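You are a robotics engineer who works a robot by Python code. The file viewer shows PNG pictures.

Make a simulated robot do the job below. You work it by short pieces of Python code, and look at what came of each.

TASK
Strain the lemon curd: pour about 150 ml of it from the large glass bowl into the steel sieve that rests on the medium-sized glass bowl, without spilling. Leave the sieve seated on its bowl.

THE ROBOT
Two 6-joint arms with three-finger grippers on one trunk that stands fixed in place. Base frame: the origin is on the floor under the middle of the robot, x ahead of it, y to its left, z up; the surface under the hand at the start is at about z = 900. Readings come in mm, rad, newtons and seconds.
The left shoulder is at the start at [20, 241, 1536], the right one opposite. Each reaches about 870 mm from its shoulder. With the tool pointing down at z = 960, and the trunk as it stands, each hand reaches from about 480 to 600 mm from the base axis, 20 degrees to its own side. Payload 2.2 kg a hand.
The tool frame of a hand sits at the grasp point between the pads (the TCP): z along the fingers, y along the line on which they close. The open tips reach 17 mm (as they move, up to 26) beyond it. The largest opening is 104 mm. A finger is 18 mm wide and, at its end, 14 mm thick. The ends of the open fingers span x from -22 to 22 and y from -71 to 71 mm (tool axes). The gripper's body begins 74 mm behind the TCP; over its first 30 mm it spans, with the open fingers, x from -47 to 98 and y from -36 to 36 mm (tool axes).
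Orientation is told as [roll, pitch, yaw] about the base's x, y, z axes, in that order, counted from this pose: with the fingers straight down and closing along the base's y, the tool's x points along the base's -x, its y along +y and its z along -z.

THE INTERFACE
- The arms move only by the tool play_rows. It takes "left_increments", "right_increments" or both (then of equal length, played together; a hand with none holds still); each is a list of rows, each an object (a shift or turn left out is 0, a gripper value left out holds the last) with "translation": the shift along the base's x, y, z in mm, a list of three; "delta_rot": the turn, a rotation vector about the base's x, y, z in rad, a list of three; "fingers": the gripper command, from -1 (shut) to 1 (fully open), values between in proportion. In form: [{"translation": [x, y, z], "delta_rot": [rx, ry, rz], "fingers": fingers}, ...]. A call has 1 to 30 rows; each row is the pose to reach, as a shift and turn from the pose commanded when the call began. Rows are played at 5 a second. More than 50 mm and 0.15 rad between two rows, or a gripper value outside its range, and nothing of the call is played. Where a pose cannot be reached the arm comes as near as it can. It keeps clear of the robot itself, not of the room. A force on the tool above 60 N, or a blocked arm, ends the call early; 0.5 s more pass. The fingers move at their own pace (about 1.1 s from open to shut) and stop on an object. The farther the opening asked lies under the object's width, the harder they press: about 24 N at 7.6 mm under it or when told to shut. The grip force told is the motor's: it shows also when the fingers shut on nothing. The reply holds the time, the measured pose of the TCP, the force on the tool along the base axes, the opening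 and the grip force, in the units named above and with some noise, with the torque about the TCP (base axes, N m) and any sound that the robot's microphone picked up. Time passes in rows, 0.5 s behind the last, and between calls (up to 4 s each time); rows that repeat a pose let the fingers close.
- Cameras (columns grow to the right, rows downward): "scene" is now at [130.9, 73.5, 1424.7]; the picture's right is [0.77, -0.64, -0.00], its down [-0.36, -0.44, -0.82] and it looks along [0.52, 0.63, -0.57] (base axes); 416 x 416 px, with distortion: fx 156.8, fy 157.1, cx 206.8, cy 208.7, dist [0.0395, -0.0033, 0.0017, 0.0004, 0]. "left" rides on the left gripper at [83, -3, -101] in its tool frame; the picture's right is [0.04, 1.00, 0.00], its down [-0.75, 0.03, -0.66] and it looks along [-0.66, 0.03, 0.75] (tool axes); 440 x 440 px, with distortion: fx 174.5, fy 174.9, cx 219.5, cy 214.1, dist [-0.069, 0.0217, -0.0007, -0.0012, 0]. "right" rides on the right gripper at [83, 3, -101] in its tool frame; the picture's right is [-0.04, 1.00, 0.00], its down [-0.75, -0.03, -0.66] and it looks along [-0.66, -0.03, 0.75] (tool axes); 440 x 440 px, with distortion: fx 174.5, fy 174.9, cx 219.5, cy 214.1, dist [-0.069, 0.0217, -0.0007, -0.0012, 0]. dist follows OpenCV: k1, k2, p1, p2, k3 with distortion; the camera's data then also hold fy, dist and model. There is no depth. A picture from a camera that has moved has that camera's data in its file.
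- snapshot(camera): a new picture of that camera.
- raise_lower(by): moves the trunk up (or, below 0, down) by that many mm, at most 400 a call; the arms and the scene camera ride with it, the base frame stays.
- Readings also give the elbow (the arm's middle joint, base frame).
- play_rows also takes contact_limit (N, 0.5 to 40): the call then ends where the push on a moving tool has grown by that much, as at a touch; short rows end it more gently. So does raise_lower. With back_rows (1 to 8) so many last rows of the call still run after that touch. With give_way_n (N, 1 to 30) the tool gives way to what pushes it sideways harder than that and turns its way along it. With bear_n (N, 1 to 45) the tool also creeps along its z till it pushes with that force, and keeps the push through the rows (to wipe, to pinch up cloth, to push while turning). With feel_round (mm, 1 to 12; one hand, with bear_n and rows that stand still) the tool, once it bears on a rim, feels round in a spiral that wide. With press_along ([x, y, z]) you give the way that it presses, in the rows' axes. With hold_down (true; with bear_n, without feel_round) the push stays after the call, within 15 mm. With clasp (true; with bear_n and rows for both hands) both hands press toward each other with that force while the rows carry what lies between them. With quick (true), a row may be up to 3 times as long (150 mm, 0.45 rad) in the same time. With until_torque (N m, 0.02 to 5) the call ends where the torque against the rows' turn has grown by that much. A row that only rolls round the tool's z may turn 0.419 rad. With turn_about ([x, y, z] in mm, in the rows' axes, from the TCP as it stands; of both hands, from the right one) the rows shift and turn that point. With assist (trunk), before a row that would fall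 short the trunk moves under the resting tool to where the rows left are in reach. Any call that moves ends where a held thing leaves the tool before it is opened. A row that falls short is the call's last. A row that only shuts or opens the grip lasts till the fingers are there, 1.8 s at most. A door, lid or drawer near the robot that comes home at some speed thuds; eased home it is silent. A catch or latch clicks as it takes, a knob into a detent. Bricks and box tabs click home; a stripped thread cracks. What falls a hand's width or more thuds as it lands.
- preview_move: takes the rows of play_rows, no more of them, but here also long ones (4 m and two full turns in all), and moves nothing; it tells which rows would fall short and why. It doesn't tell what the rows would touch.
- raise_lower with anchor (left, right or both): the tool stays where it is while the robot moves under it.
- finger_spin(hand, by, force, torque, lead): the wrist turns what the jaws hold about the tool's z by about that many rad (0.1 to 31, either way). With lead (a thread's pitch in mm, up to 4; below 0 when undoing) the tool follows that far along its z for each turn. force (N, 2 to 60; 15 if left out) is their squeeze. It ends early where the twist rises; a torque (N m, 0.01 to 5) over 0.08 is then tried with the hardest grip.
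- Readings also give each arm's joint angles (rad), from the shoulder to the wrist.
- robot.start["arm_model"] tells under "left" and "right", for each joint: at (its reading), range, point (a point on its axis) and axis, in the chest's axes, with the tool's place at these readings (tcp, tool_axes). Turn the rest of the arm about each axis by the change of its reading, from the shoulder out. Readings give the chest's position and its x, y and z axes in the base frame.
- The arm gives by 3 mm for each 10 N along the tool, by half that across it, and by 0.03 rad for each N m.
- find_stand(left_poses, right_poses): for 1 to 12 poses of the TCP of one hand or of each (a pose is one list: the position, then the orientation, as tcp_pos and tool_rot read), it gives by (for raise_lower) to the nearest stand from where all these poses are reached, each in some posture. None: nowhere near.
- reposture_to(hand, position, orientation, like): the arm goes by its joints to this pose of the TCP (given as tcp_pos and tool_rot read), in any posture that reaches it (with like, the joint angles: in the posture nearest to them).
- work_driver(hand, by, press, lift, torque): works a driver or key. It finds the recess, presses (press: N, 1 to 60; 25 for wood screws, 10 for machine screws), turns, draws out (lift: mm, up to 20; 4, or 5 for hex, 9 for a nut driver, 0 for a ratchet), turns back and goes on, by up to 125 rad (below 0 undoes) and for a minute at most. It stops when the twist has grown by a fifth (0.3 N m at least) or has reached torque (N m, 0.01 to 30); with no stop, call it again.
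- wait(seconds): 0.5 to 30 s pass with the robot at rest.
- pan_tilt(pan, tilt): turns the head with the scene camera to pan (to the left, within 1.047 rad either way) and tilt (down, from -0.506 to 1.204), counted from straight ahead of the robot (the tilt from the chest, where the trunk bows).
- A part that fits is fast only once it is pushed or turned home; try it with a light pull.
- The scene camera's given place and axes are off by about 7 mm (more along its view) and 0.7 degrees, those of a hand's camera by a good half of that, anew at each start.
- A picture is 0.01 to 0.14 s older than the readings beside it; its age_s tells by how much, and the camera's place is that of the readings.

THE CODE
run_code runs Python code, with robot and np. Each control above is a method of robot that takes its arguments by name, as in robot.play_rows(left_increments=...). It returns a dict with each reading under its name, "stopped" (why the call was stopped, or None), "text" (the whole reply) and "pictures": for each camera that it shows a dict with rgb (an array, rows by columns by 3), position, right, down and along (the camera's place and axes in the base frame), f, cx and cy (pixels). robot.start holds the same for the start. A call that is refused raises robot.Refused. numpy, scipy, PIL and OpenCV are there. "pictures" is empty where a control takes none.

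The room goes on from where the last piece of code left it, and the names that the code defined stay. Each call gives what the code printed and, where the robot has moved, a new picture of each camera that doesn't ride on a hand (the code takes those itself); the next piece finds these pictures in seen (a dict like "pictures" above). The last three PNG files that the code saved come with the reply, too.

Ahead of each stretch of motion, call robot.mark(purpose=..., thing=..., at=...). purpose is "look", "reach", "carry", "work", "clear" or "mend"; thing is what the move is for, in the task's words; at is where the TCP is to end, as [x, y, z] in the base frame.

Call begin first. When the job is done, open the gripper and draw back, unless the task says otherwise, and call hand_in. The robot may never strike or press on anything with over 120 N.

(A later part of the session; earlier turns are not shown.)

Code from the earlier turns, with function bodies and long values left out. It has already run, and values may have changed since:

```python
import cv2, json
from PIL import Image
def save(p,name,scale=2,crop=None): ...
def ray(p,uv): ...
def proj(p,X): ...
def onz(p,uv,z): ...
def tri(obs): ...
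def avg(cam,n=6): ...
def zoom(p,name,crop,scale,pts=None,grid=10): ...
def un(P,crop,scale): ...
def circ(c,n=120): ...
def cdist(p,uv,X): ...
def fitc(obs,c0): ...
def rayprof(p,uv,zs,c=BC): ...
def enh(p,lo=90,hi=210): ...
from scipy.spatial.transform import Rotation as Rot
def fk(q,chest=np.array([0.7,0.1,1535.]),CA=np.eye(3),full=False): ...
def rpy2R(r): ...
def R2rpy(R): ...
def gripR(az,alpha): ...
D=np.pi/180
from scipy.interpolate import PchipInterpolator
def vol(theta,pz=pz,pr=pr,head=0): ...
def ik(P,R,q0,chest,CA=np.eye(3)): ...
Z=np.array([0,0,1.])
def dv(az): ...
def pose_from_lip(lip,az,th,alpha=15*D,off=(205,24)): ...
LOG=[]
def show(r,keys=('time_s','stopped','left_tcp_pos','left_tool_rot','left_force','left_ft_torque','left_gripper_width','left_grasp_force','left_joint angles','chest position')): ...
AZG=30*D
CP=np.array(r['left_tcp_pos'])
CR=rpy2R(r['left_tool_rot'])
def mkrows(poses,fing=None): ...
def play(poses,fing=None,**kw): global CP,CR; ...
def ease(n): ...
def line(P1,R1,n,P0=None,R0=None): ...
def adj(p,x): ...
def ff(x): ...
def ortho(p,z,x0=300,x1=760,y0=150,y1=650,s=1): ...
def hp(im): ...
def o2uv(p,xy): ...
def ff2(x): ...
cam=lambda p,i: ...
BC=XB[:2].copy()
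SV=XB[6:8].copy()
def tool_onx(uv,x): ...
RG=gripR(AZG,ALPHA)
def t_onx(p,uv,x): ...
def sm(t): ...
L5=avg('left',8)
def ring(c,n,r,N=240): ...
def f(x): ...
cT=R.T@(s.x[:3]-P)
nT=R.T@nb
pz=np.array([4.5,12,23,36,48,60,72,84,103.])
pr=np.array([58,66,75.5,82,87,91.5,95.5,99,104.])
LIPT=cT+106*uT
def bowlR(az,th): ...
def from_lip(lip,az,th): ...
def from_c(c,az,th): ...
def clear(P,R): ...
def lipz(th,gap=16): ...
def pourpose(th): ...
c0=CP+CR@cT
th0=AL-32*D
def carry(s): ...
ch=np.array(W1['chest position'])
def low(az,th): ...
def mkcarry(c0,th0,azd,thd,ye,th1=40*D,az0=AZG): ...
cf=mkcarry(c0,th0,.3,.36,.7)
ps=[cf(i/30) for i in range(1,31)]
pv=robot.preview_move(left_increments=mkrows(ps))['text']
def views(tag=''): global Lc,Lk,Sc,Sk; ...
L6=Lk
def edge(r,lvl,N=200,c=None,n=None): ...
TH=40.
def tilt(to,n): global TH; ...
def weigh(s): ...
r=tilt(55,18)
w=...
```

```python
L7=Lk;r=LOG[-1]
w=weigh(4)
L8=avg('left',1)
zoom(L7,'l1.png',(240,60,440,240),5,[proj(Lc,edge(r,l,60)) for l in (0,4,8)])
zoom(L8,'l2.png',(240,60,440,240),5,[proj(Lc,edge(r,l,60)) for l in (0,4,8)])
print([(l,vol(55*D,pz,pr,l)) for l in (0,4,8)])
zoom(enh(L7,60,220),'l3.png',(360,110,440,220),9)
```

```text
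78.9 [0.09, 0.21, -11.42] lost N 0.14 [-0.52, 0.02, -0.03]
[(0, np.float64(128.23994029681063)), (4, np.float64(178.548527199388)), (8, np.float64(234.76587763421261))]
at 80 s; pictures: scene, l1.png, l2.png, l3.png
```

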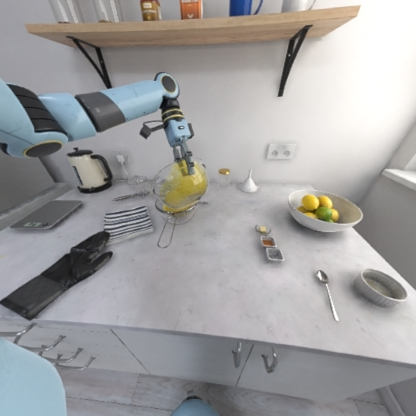

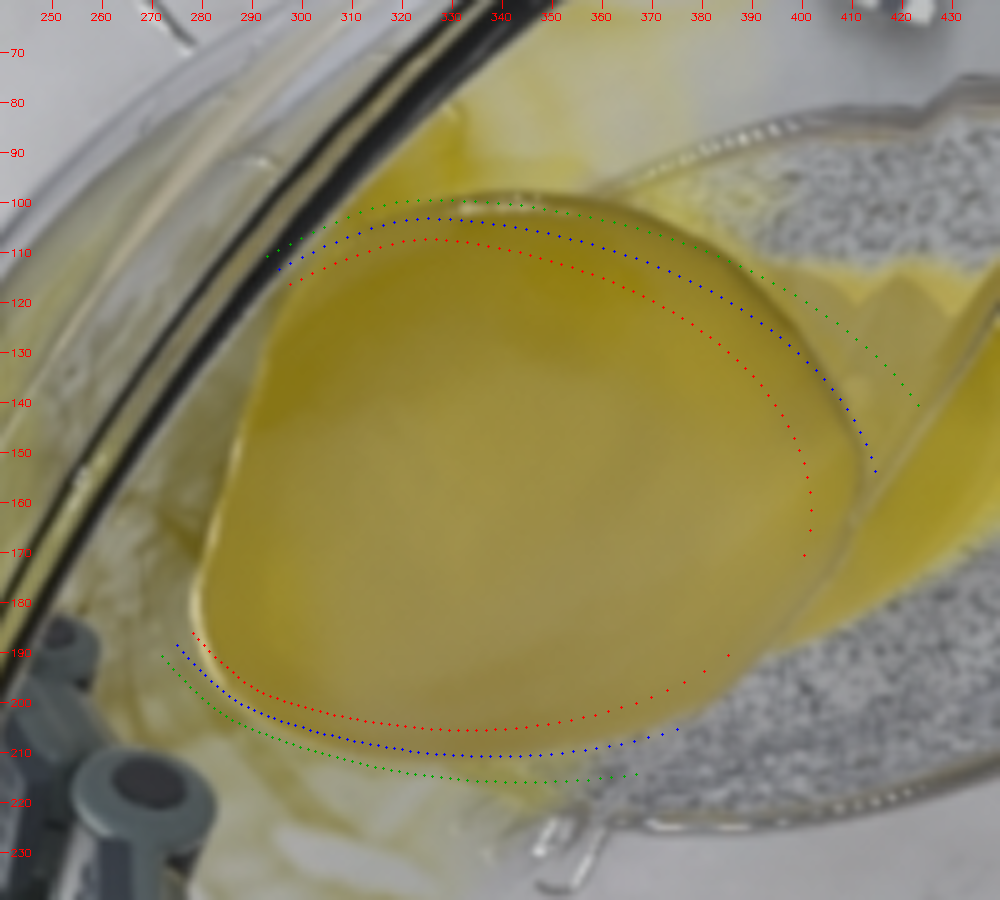

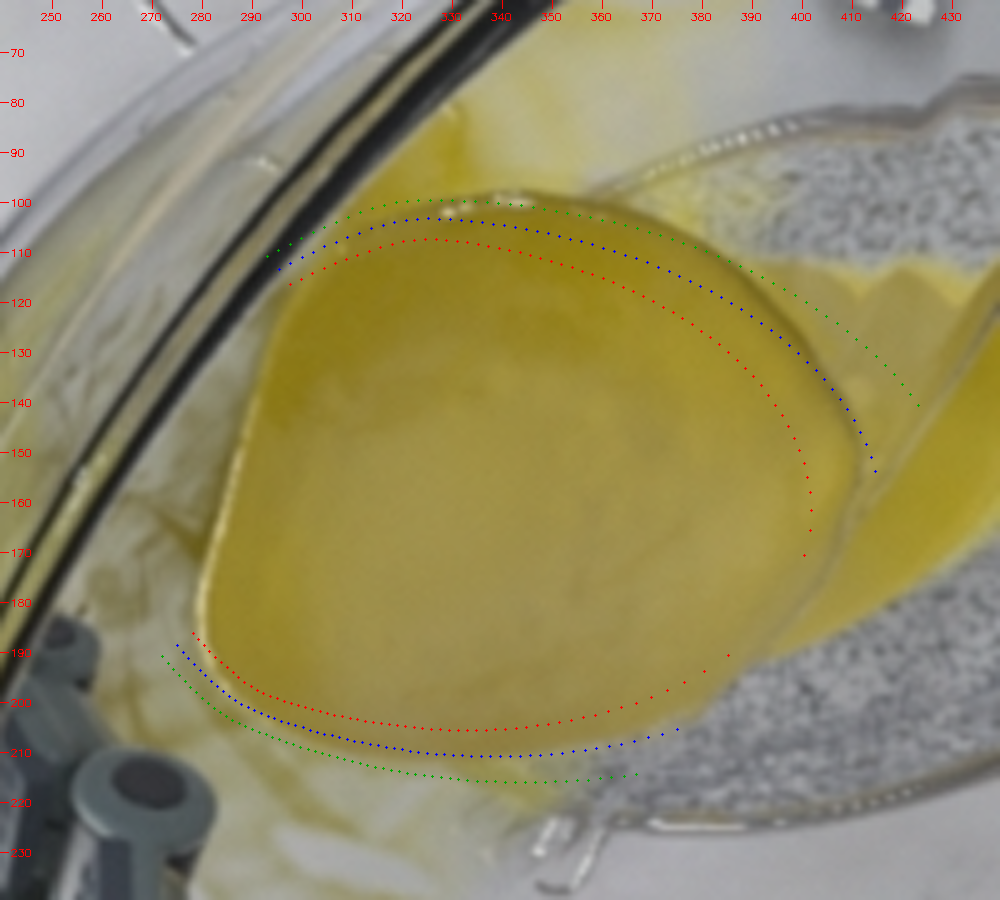

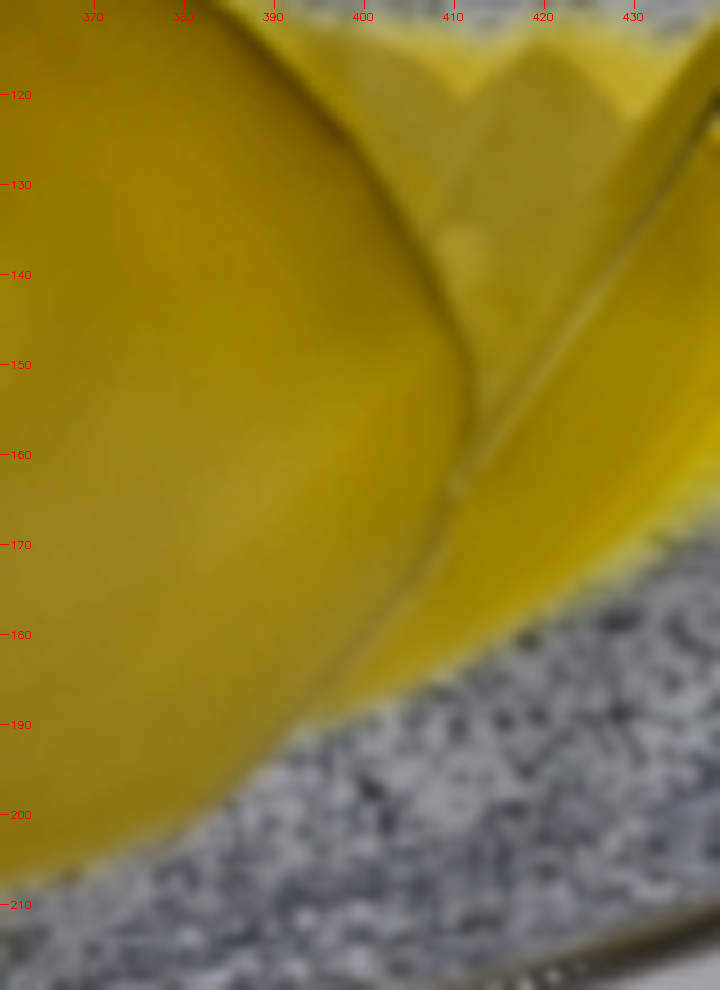

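```python
def azof(th): return (85+max(0,th/D-55)*0.7)*D
def pourpose(th):
    az=azof(th);return from_lip(np.r_[SV,max(lipz(th),1036)]+4*dv(85*D),az,th)
q=np.array(LOG[-1]['left_joint angles'])
for t in (55,60,65,70,75,80):
    q,e=ik(*pourpose(t*D),q,ch);print(t,q.round(2),round(e,1),clear(*pourpose(t*D)),round(vol(t*D,pz,pr,8)))
def views(n=1,lv=(4,8,12)):
    global Lk,Sk,Lc,Sc
    Lk=avg('left',n);Sk=avg('scene',n);Lc=cam(Lk,0);Sc=cam(Sk,2);r=LOG[-1]
    P=np.array(r['left_tcp_pos']);R=rpy2R(r['left_tool_rot']);nn=R@nT;t=np.arccos(nn[2])
    print('tilt',round(t/D,1),'lip',(P+R@LIPT).round(),[(l,round(vol(t,pz,pr,l))) for l in lv])
    zoom(Lk,'l.png',(240,60,440,240),5,[proj(Lc,edge(r,l,60)) for l in lv])
    zoom(Sk,'s.png',(135,140,230,235),10)
r=tilt(63,12);show(r)
for k in range(4):
    w=weigh(2.5)
    if w>1.45: break
views()
if w>1.45: r=tilt(48,8);show(r)
```

```text
55 [ 0.26  1.05  0.    1.47  1.55 -1.84 -0.06] 0.0 {'sieve': 16, 'fruit': 341, 'funnel': 326, 'low': 1019} 235
60 [ 0.31  1.04  0.    1.35  1.59 -1.85 -0.08] 0.0 {'sieve': 17, 'fruit': 341, 'funnel': 322, 'low': 1020} 158
65 [ 0.37  1.03  0.    1.23  1.64 -1.88 -0.09] 0.0 {'sieve': 23, 'fruit': 343, 'funnel': 320, 'low': 1026} 97
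70 [ 0.42  1.03  0.    1.1   1.69 -1.9  -0.11] 0.0 {'sieve': 28, 'fruit': 345, 'funnel': 320, 'low': 1031} 53
75 [ 0.48  1.03  0.    0.98  1.73 -1.92 -0.14] 0.0 {'sieve': 30, 'fruit': 350, 'funnel': 321, 'low': 1033} 26
80 [ 0.54  1.03  0.    0.84  1.76 -1.94 -0.17] 0.0 {'sieve': 31, 'fruit': 355, 'funnel': 323, 'low': 1034} 13
time_s 83.0
stopped None
left_tcp_pos [408.3, 515.0, 1207.7]
left_tool_rot [-0.645, -0.004, 0.009]
left_force [-0.3, -0.3, -11.3]
left_ft_torque [-0.42, 0.0, -0.02]
left_gripper_width 9.6
left_grasp_force 23.7
left_joint angles [0.344, 1.045, 0.0, 1.285, 1.634, -1.862, -0.08]
chest position [0.9, 2.1, 1487.0]
85.8 [-0.11, 0.06, -11.14] lost N 0.42 [-0.33, -0.01, 0.02]
88.7 [-0.02, 0.08, -10.94] lost N 0.62 [-0.35, 0.02, 0.05]
91.5 [0.01, 0.03, -10.76] lost N 0.8 [-0.32, 0.03, -0.03]
94.3 [-0.06, -0.14, -10.75] lost N 0.81 [-0.32, 0.03, -0.01]
tilt 62.9 lip [ 409.  636. 1038.] [(4, 78), (8, 121), (12, 169)]
at 96 s; pictures: scene, l.png, s.png
```

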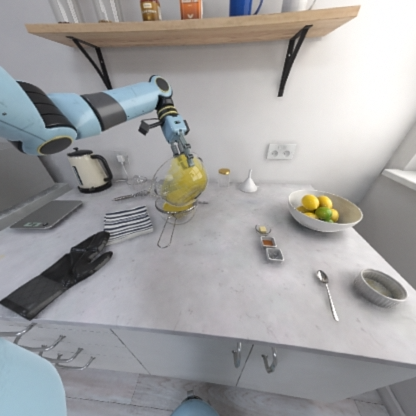

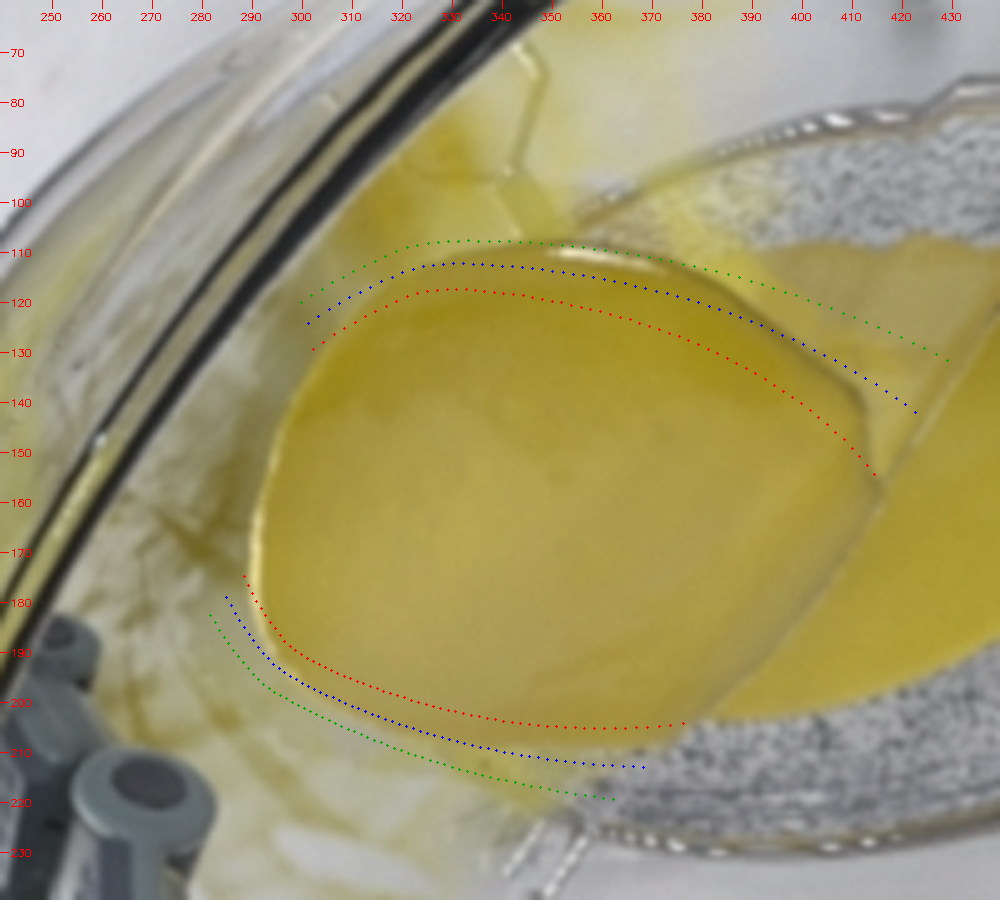

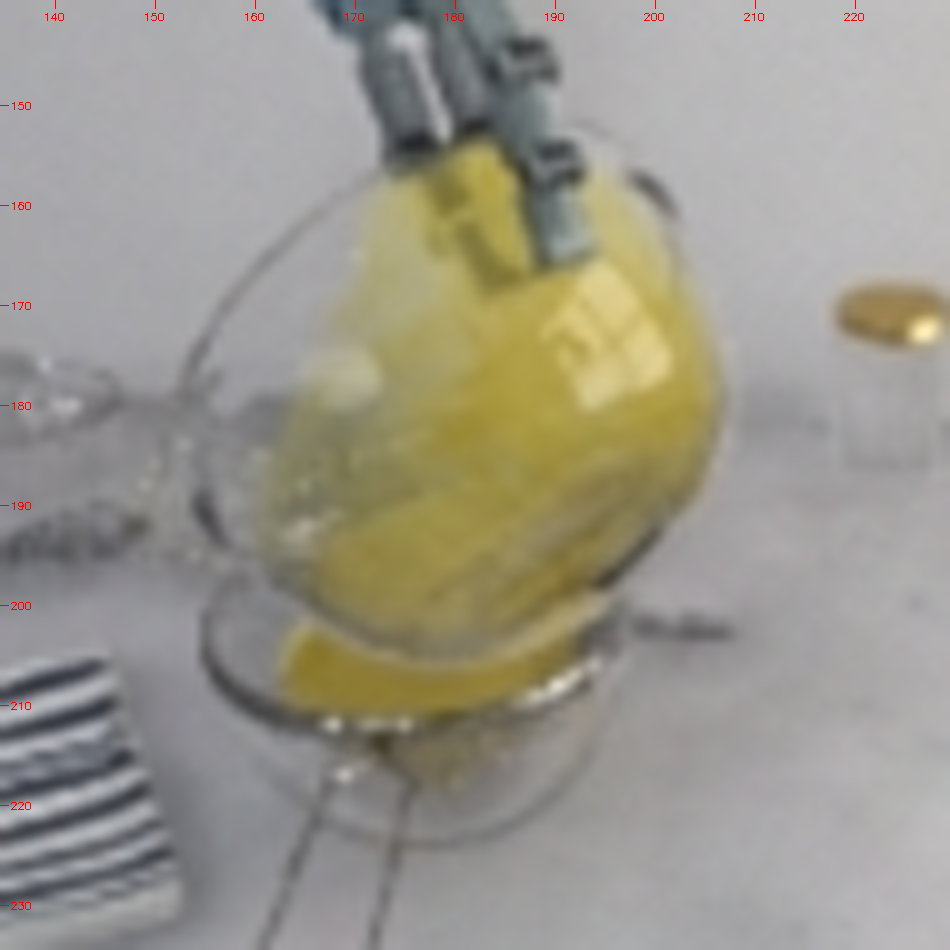

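```python
r=tilt(70,10);show(r)
ws=[]
for k in range(5):
    ws.append(weigh(2.5))
    if ws[-1]>1.62 or (k>0 and np.mean(ws[-2:])>1.5): break
done=ws[-1]>1.62 or np.mean(ws[-2:])>1.5
views()
if done: r=tilt(48,10);show(r);weigh(10)
```

```text
time_s 98.4
stopped None
left_tcp_pos [417.4, 535.8, 1220.3]
left_tool_rot [-0.765, 0.006, 0.09]
left_force [-0.2, 0.5, -10.8]
left_ft_torque [-0.2, -0.03, -0.03]
left_gripper_width 9.6
left_grasp_force 23.8
left_joint angles [0.433, 1.033, 0.0, 1.107, 1.686, -1.906, -0.106]
chest position [1.1, 2.0, 1487.0]
101.2 [0.11, -0.42, -10.26] lost N 1.3 [-0.17, 0.01, -0.01]
104.0 [-0.05, -0.08, -10.06] lost N 1.5 [-0.18, -0.02, 0.02]
106.8 [-0.25, 0.09, -10.02] lost N 1.54 [-0.19, 0.0, 0.01]
tilt 69.9 lip [ 408.  635. 1037.] [(4, 25), (8, 54), (12, 90)]
time_s 110.6
stopped None
left_tcp_pos [393.1, 475.0, 1187.3]
left_tool_rot [-0.391, 0.003, -0.087]
left_force [0.6, -0.3, -10.5]
left_ft_torque [-0.55, 0.04, -0.03]
left_gripper_width 9.6
left_grasp_force 23.6
left_joint angles [0.218, 1.049, 0.0, 1.607, 1.457, -1.808, 0.042]
chest position [0.6, 1.9, 1487.0]
120.9 [0.04, -0.03, -10.0] lost N 1.56 [-0.54, 0.07, -0.01]
at 121 s; pictures: scene, l.png, s.png
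```

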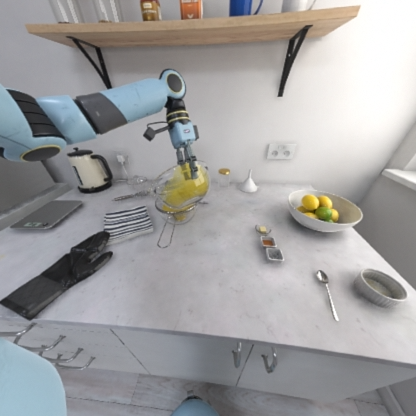

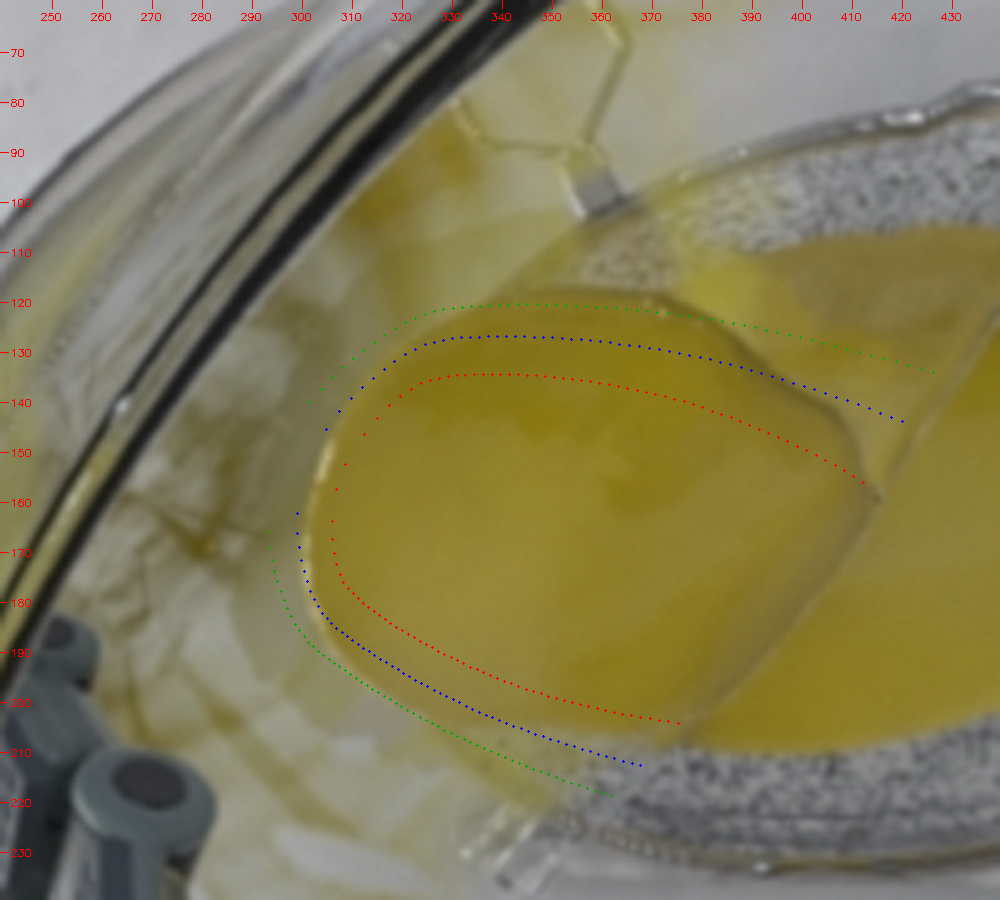

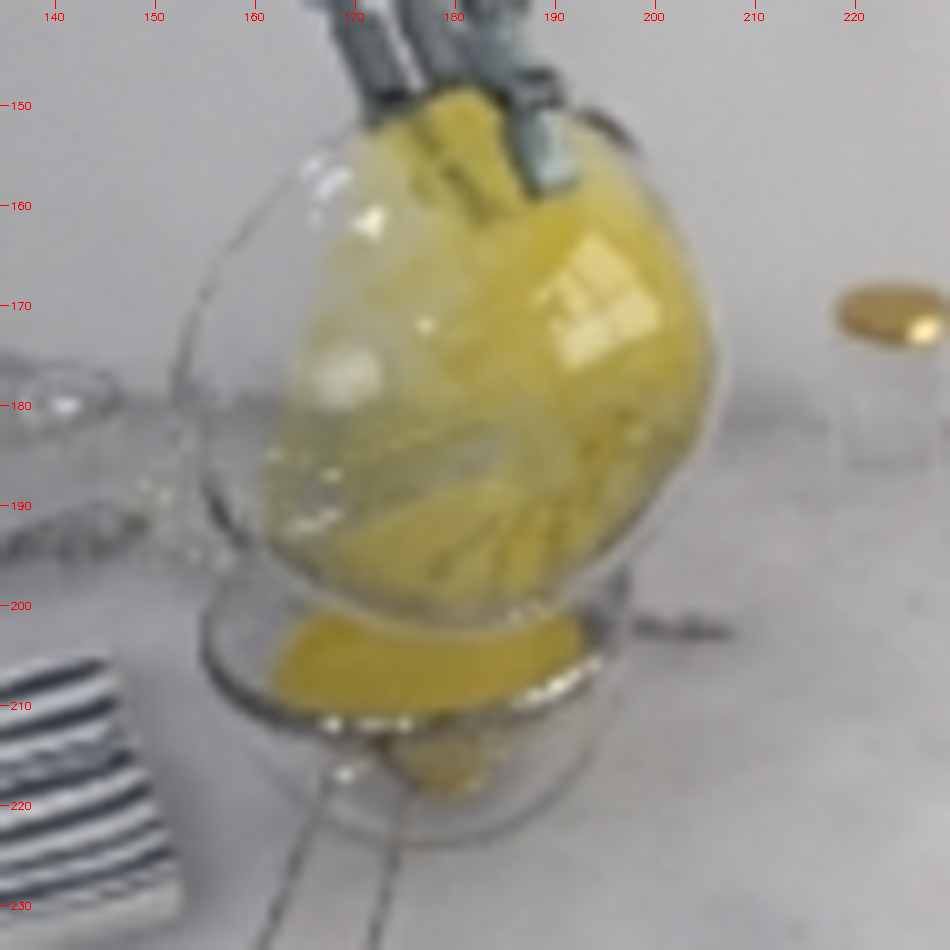

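```python
views(4,lv=(-16,-13,-10))
Image.fromarray(cv2.resize(np.dstack([Lk['rgb'][...,1],L6['rgb'][...,1],L6['rgb'][...,1]])[0:330,120:],None,fx=3,fy=3)).save('d.png')
cE=np.r_[BC,1002+14]
cb=mkcarry(cE,0.,.3,.42,.7,th1=48*D)
psb=[cb(1-i/30) for i in range(1,31)]
print(np.round(cb(1)[0]-CP,2))
q=np.array(LOG[-1]['left_joint angles'])
for P,R in psb[1::2]:
    q,e=ik(P,R,q,ch);print(P.round(),q.round(2),round(e,1),clear(P,R),(P+R@LIPT).round())
print(robot.preview_move(left_increments=mkrows(psb))['text'])
```

```text
tilt 48.5 lip [ 408.  634. 1053.] [(-16, 58), (-13, 82), (-10, 109)]
[0. 0. 0.]
[ 396.  475. 1185.] [ 0.23  1.02  0.    1.62  1.39 -1.84  0.02] 0.0 {'sieve': 16, 'fruit': 335, 'funnel': 324, 'low': 1019} [ 416.  639. 1057.]
[ 402.  477. 1180.] [ 0.27  0.96  0.    1.63  1.25 -1.9  -0.04] 0.0 {'sieve': 17, 'fruit': 330, 'funnel': 311, 'low': 1020} [ 435.  648. 1066.]
[ 412.  481. 1172.] [ 0.31  0.88  0.    1.65  1.06 -1.95 -0.16] 0.0 {'sieve': 19, 'fruit': 321, 'funnel': 292, 'low': 1022} [ 465.  660. 1080.]
[ 425.  488. 1160.] [ 0.32  0.81  0.    1.67  0.85 -1.96 -0.32] 0.0 {'sieve': 20, 'fruit': 309, 'funnel': 268, 'low': 1023} [ 504.  670. 1094.]
[ 442.  497. 1145.] [ 0.3   0.75  0.    1.68  0.65 -1.89 -0.5 ] 0.0 {'sieve': 22, 'fruit': 291, 'funnel': 240, 'low': 1025} [ 548.  673. 1108.]
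[ 464.  500. 1127.] [ 0.28  0.69  0.    1.68  0.49 -1.78 -0.66] 0.0 {'sieve': 24, 'fruit': 265, 'funnel': 209, 'low': 1027} [ 594.  663. 1118.]
[ 489.  496. 1112.] [ 0.27  0.61  0.    1.65  0.36 -1.65 -0.8 ] 0.0 {'sieve': 27, 'fruit': 232, 'funnel': 178, 'low': 1027} [ 639.  640. 1125.]
[ 517.  484. 1099.] [ 0.3   0.54  0.    1.6   0.27 -1.54 -0.93] 0.0 {'sieve': 30, 'fruit': 195, 'funnel': 147, 'low': 1026} [ 681.  610. 1127.]
[ 545.  467. 1087.] [ 0.35  0.46  0.    1.51  0.22 -1.48 -1.05] 0.0 {'sieve': 54, 'fruit': 154, 'funnel': 120, 'low': 1015} [ 719.  578. 1118.]
[ 572.  447. 1069.] [ 0.42  0.38  0.    1.39  0.15 -1.41 -1.12] 0.0 {'sieve': 78, 'fruit': 113, 'funnel': 96, 'low': 998} [ 751.  550. 1100.]
[ 596.  426. 1048.] [ 0.48  0.3   0.    1.25  0.08 -1.33 -1.13] 0.0 {'sieve': 99, 'fruit': 76, 'funnel': 78, 'low': 976} [ 776.  528. 1078.]
[ 615.  412. 1025.] [ 0.54  0.24  0.    1.11  0.02 -1.24 -1.13] 0.0 {'sieve': 114, 'fruit': 47, 'funnel': 66, 'low': 953} [ 795.  514. 1056.]
[ 627.  405. 1005.] [ 0.59  0.21  0.    0.97 -0.01 -1.16 -1.13] 0.0 {'sieve': 122, 'fruit': 29, 'funnel': 59, 'low': 933} [ 807.  507. 1036.]
[630. 404. 991.] [ 0.61  0.21  0.    0.9  -0.02 -1.1  -1.12] 0.0 {'sieve': 122, 'fruit': 23, 'funnel': 58, 'low': 919} [ 810.  506. 1022.]
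[630. 404. 985.] [ 0.61  0.2   0.    0.87 -0.03 -1.08 -1.12] 0.0 {'sieve': 121, 'fruit': 23, 'funnel': 58, 'low': 914} [ 810.  506. 1016.]
every row is in reach
at 127 s; pictures: scene, l.png, s.png, d.png
```

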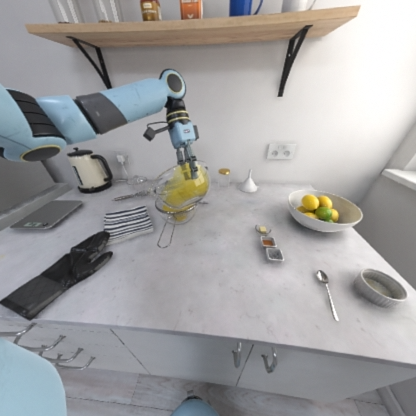

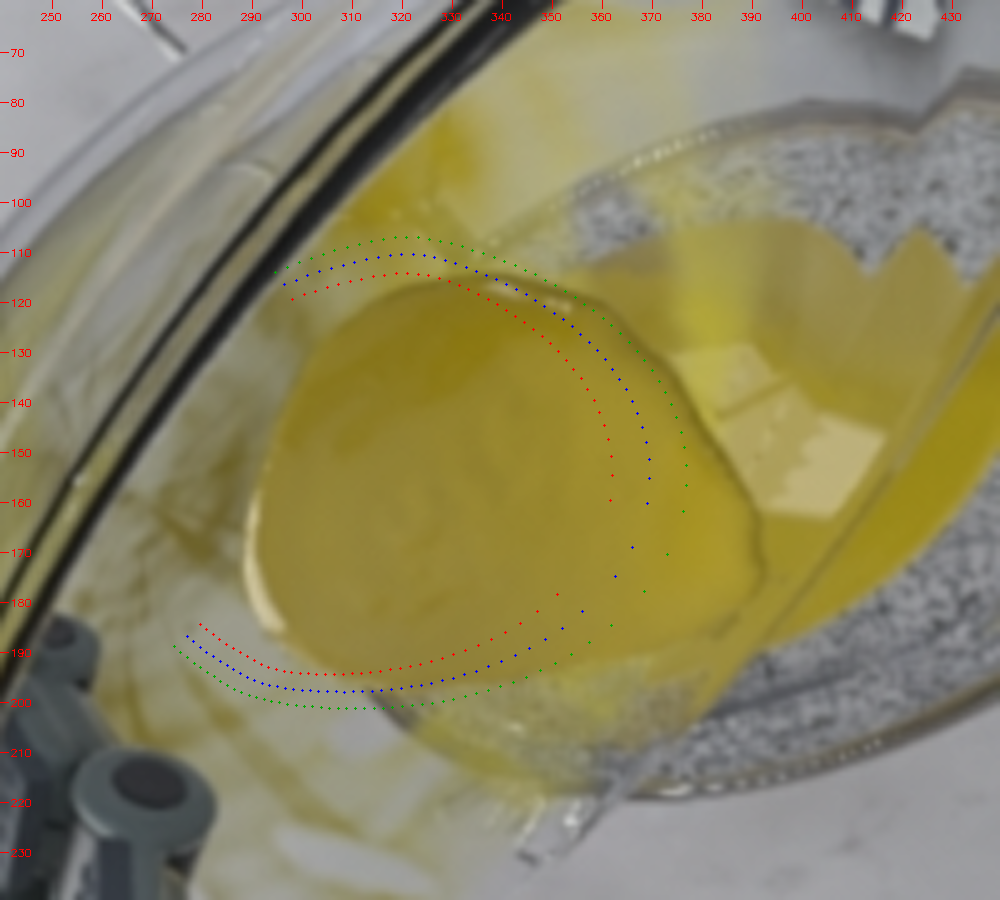

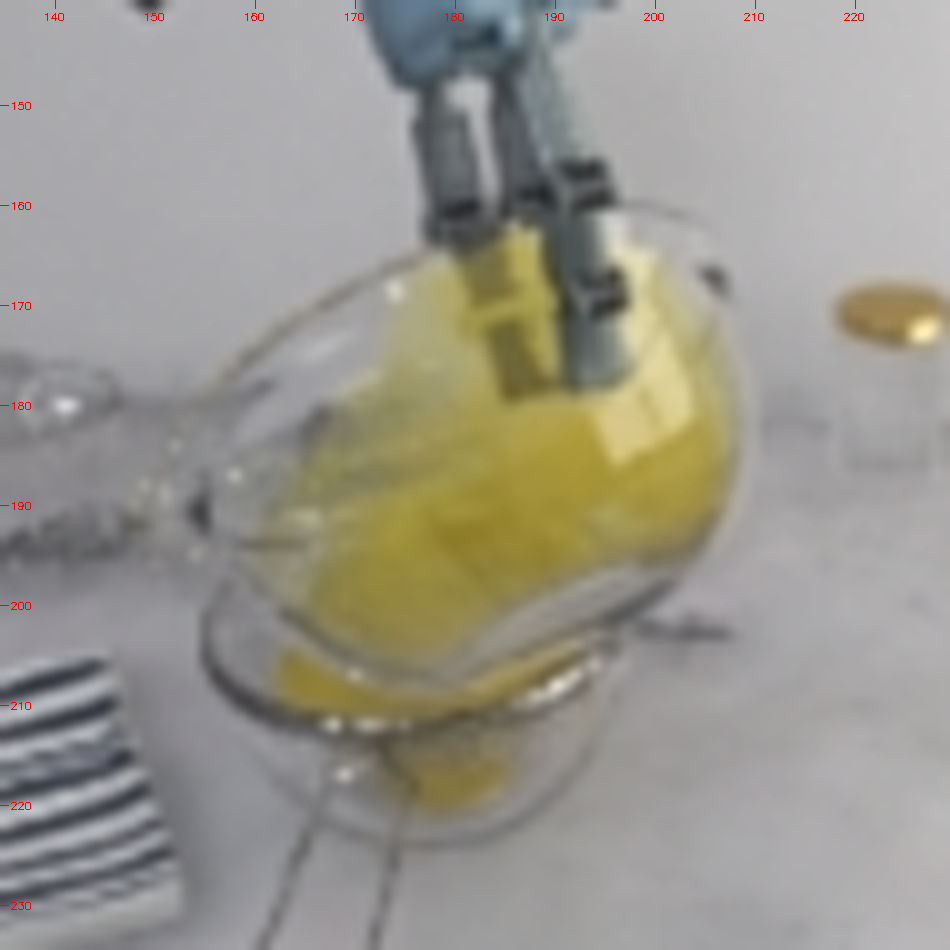

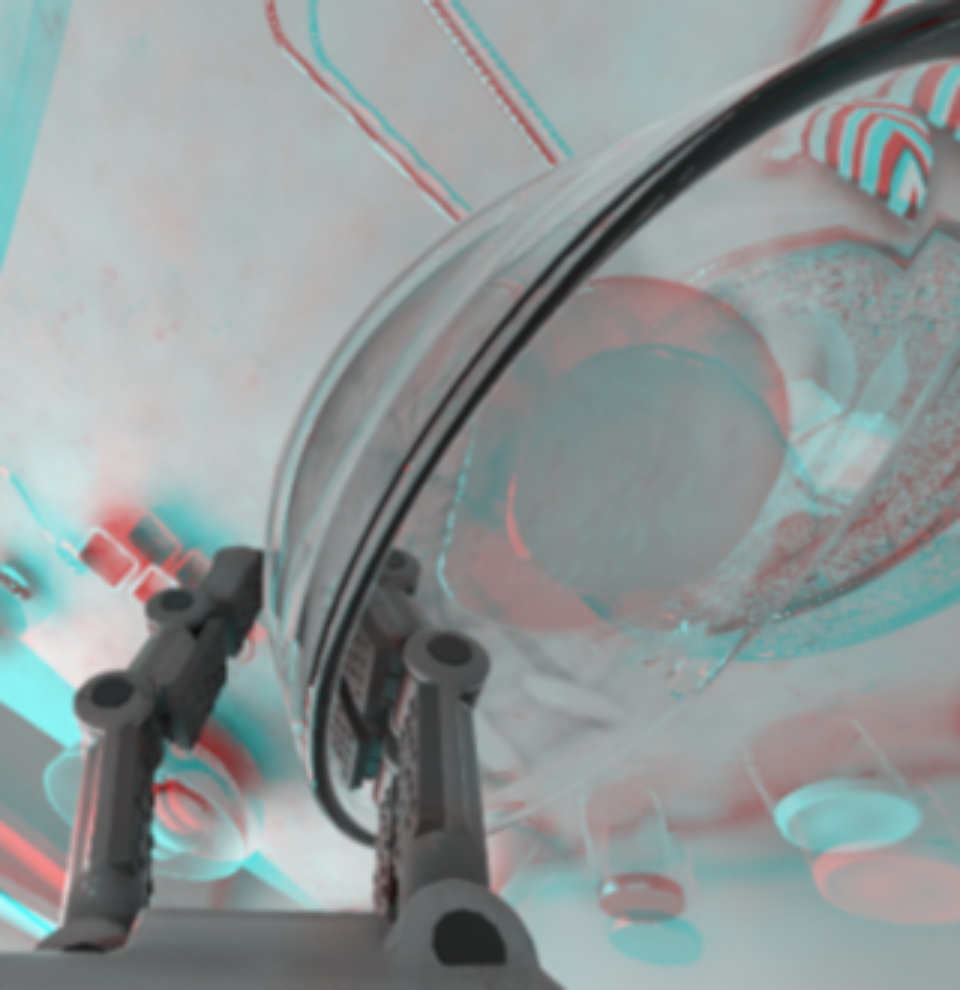

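```python
PE,RE=from_c(np.r_[BC,1002-3],AZG,0)
robot.mark(purpose='carry',thing='large glass bowl',at=[float(x) for x in PE+3*Z])
r=play(psb);show(r)
if not r['stopped'] and r['left_force'][2]<-8:
    r=play(line(PE,RE,7),contact_limit=7);show(r)
L9=avg('left',2);R9=avg('right',3)
zoom(L9,'l.png',(120,0,440,330),3,[proj(cam(L9,0),circ([*BC,1002,106],200))],grid=20);zoom(R9,'r.png',(320,70,440,200),7,[proj(cam(R9,1),circ([*BC,1002,106],100))])
```

```text
time_s 134.7
stopped None
left_tcp_pos [631.8, 404.7, 986.4]
left_tool_rot [0.45, 0.002, -1.046]
left_force [0.2, 0.4, -8.9]
left_ft_torque [-0.49, 0.92, 0.03]
left_gripper_width 9.6
left_grasp_force 23.2
left_joint angles [0.613, 0.204, 0.0, 0.885, -0.024, -1.094, -1.122]
chest position [1.5, 1.6, 1487.0]
time_s 137.2
stopped stopped in row 7 (left hand): the force on the tool changed by as much as was asked; the commanded pose now lies on the row's line, as far along as the tool got
left_tcp_pos [629.2, 403.8, 972.5]
left_tool_rot [0.453, 0.002, -1.044]
left_force [1.0, 0.9, -8.6]
left_ft_torque [-0.38, 0.83, 0.03]
left_gripper_width 9.6
left_grasp_force 24.5
left_joint angles [0.618, 0.199, 0.0, 0.829, -0.035, -1.04, -1.117]
chest position [1.7, 0.8, 1486.2]
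at 139 s; pictures: scene, l.png, r.png
```

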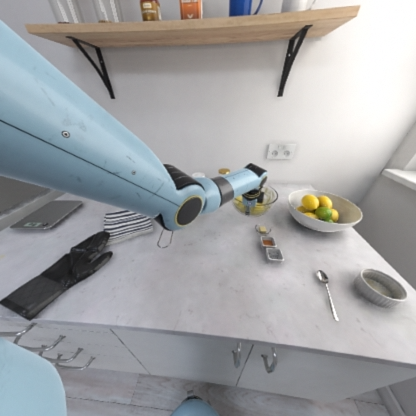

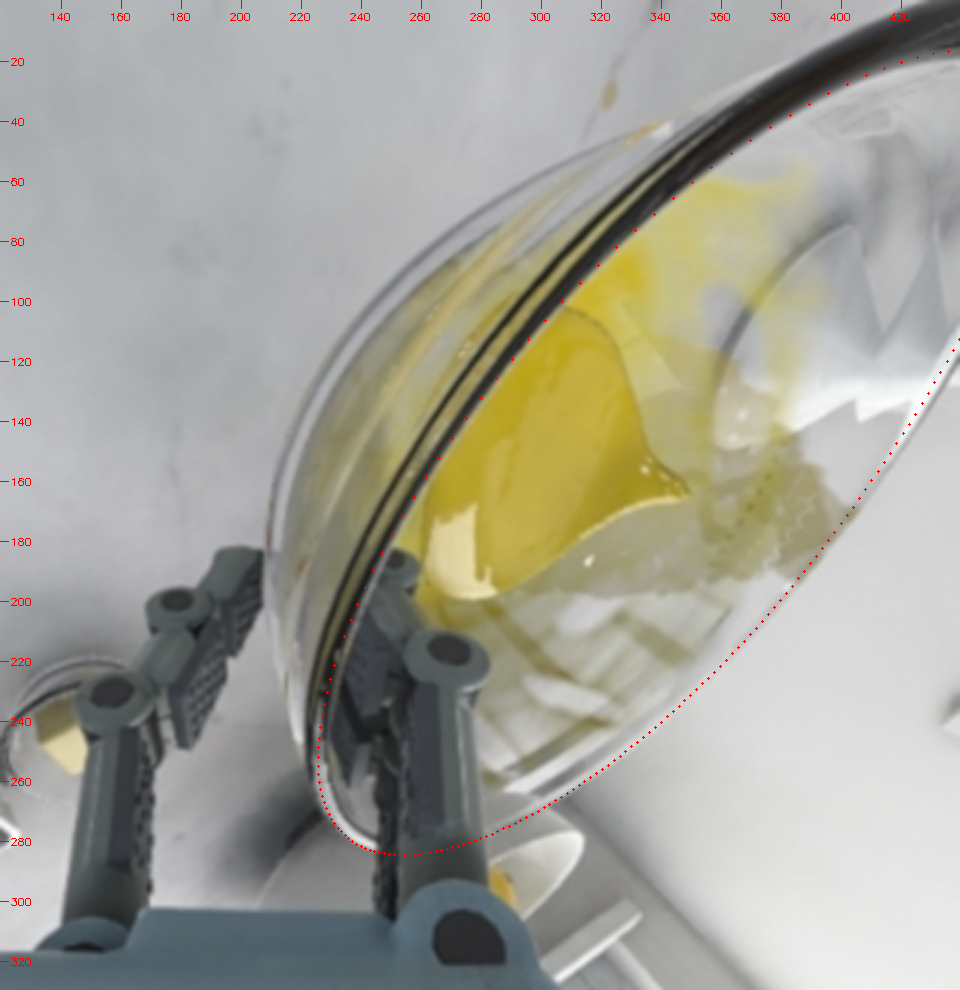

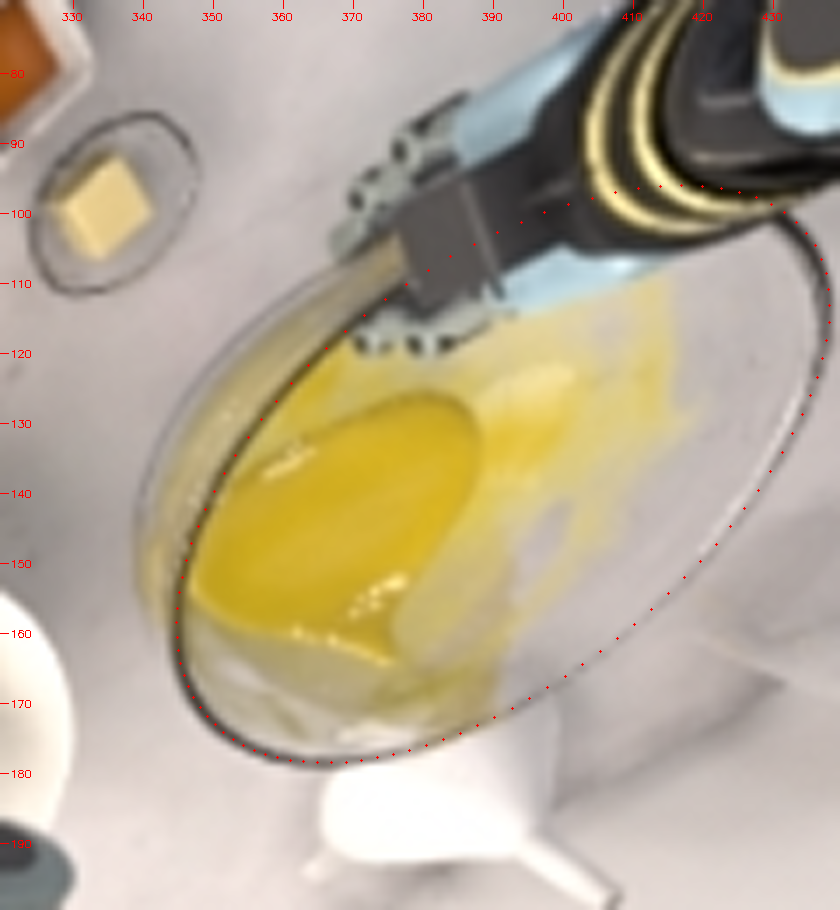

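```python
Pd=CP-2.0*Z;Rd=CR.copy()
Pu=Pd-85*RG[:,2];Pend=np.array([540,400,1130.]);Rend=gripR(50*D,10*D)
robot.mark(purpose='clear',thing='large glass bowl',at=[float(x) for x in Pend])
r=play([(Pd,Rd)]*4,fing=[-1,-0.75,-0.45,-0.1]);show(r)
if np.linalg.norm(r['left_force'])<2.5 and r['left_gripper_width']>38:
    rv=Rot.from_matrix(Rend@Rd.T).as_rotvec();Pc=Pd-140*RG[:,2]
    ps=[((1-s)**2*Pd+2*s*(1-s)*Pc+s*s*Pend,Rot.from_rotvec(rv*sm((s-.25)/.75)).as_matrix()@Rd) for s in ease(14)]
    r=play(ps);show(r)
La=avg('left',2);Sa=avg('scene',4);Ra=avg('right',2)
zoom(La,'l.png',(100,0,440,330),3,[proj(cam(La,0),circ([*BC,1002,106],100))],grid=20)
zoom(Sa,'s.png',(140,160,300,260),6.4,[proj(cam(Sa,2),circ([*BC,1002,106],40)),proj(cam(Sa,2),circ([*SV,999,92.6],40))])
zoom(Ra,'r.png',(260,0,440,220),4.5,grid=20)
```

```text
time_s 141.1
stopped None
left_tcp_pos [630.1, 402.6, 969.1]
left_tool_rot [0.449, 0.002, -1.046]
left_force [-0.3, 0.5, -0.1]
left_ft_torque [-0.02, -0.02, -0.04]
left_gripper_width 47.0
left_grasp_force 0.0
left_joint angles [0.63, 0.199, 0.0, 0.799, -0.031, -1.03, -1.121]
chest position [0.3, 0.2, 1486.8]
time_s 144.6
stopped None
left_tcp_pos [540.2, 400.4, 1129.8]
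left_tool_rot [0.175, -0.003, -0.701]
left_force [0.9, -0.4, 0.7]
left_ft_torque [0.0, 0.02, 0.04]
left_gripper_width 47.0
left_grasp_force 0.0
left_joint angles [0.557, 0.326, 0.0, 1.461, 0.173, -1.895, -0.792]
chest position [0.4, 0.1, 1486.8]
at 149 s; pictures: scene, l.png, s.png, r.png
```

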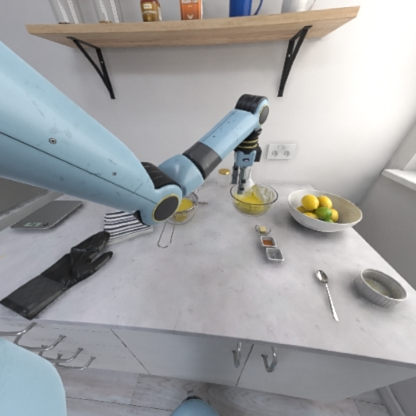

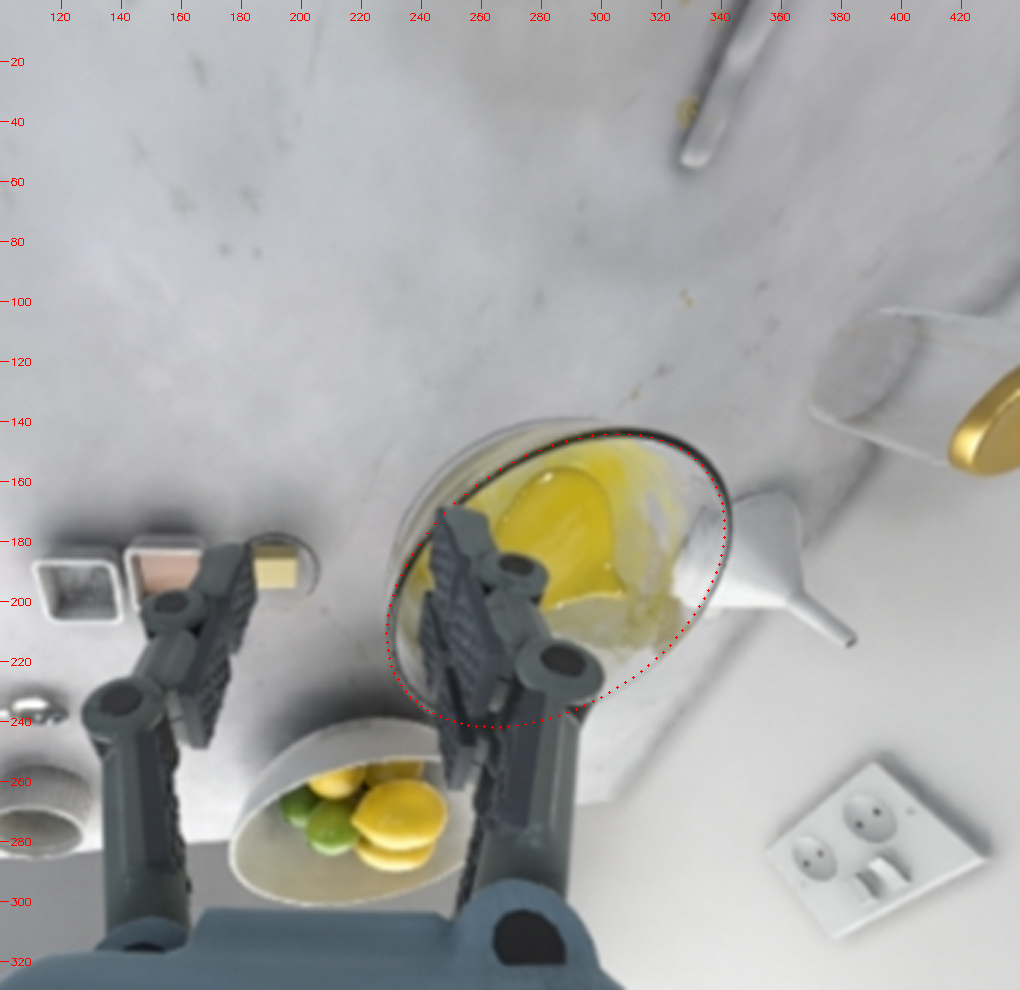

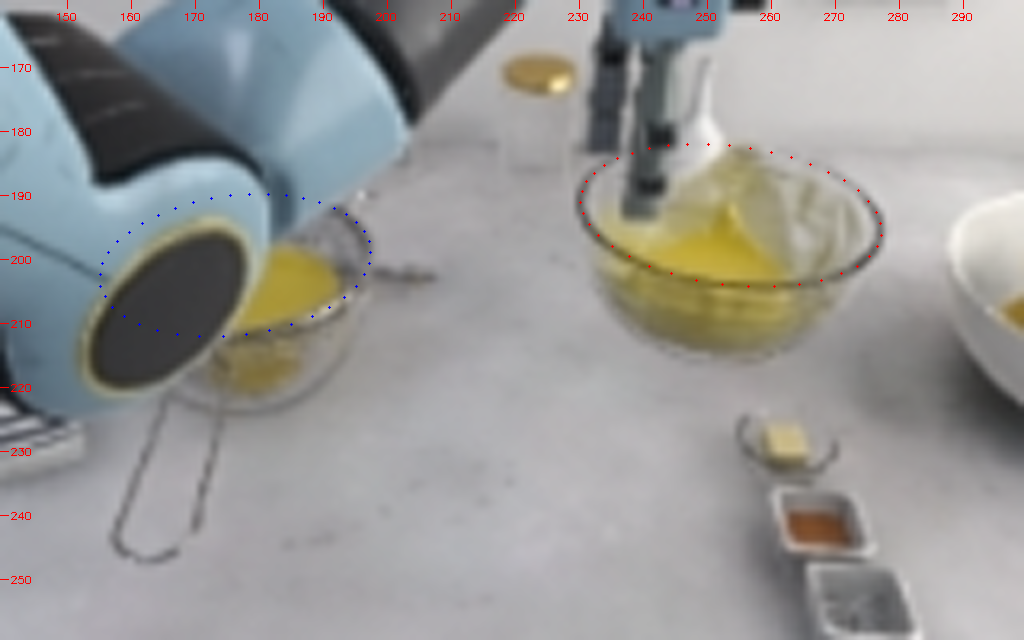

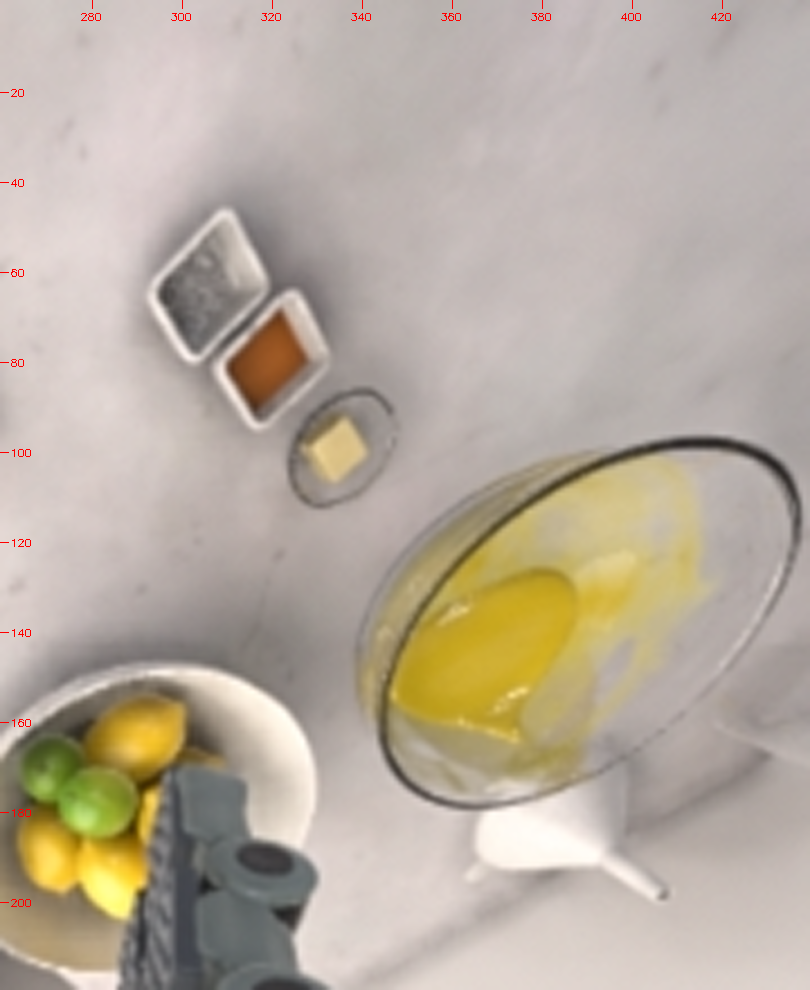

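Request:
hand_in()

```text
Handed in.
```

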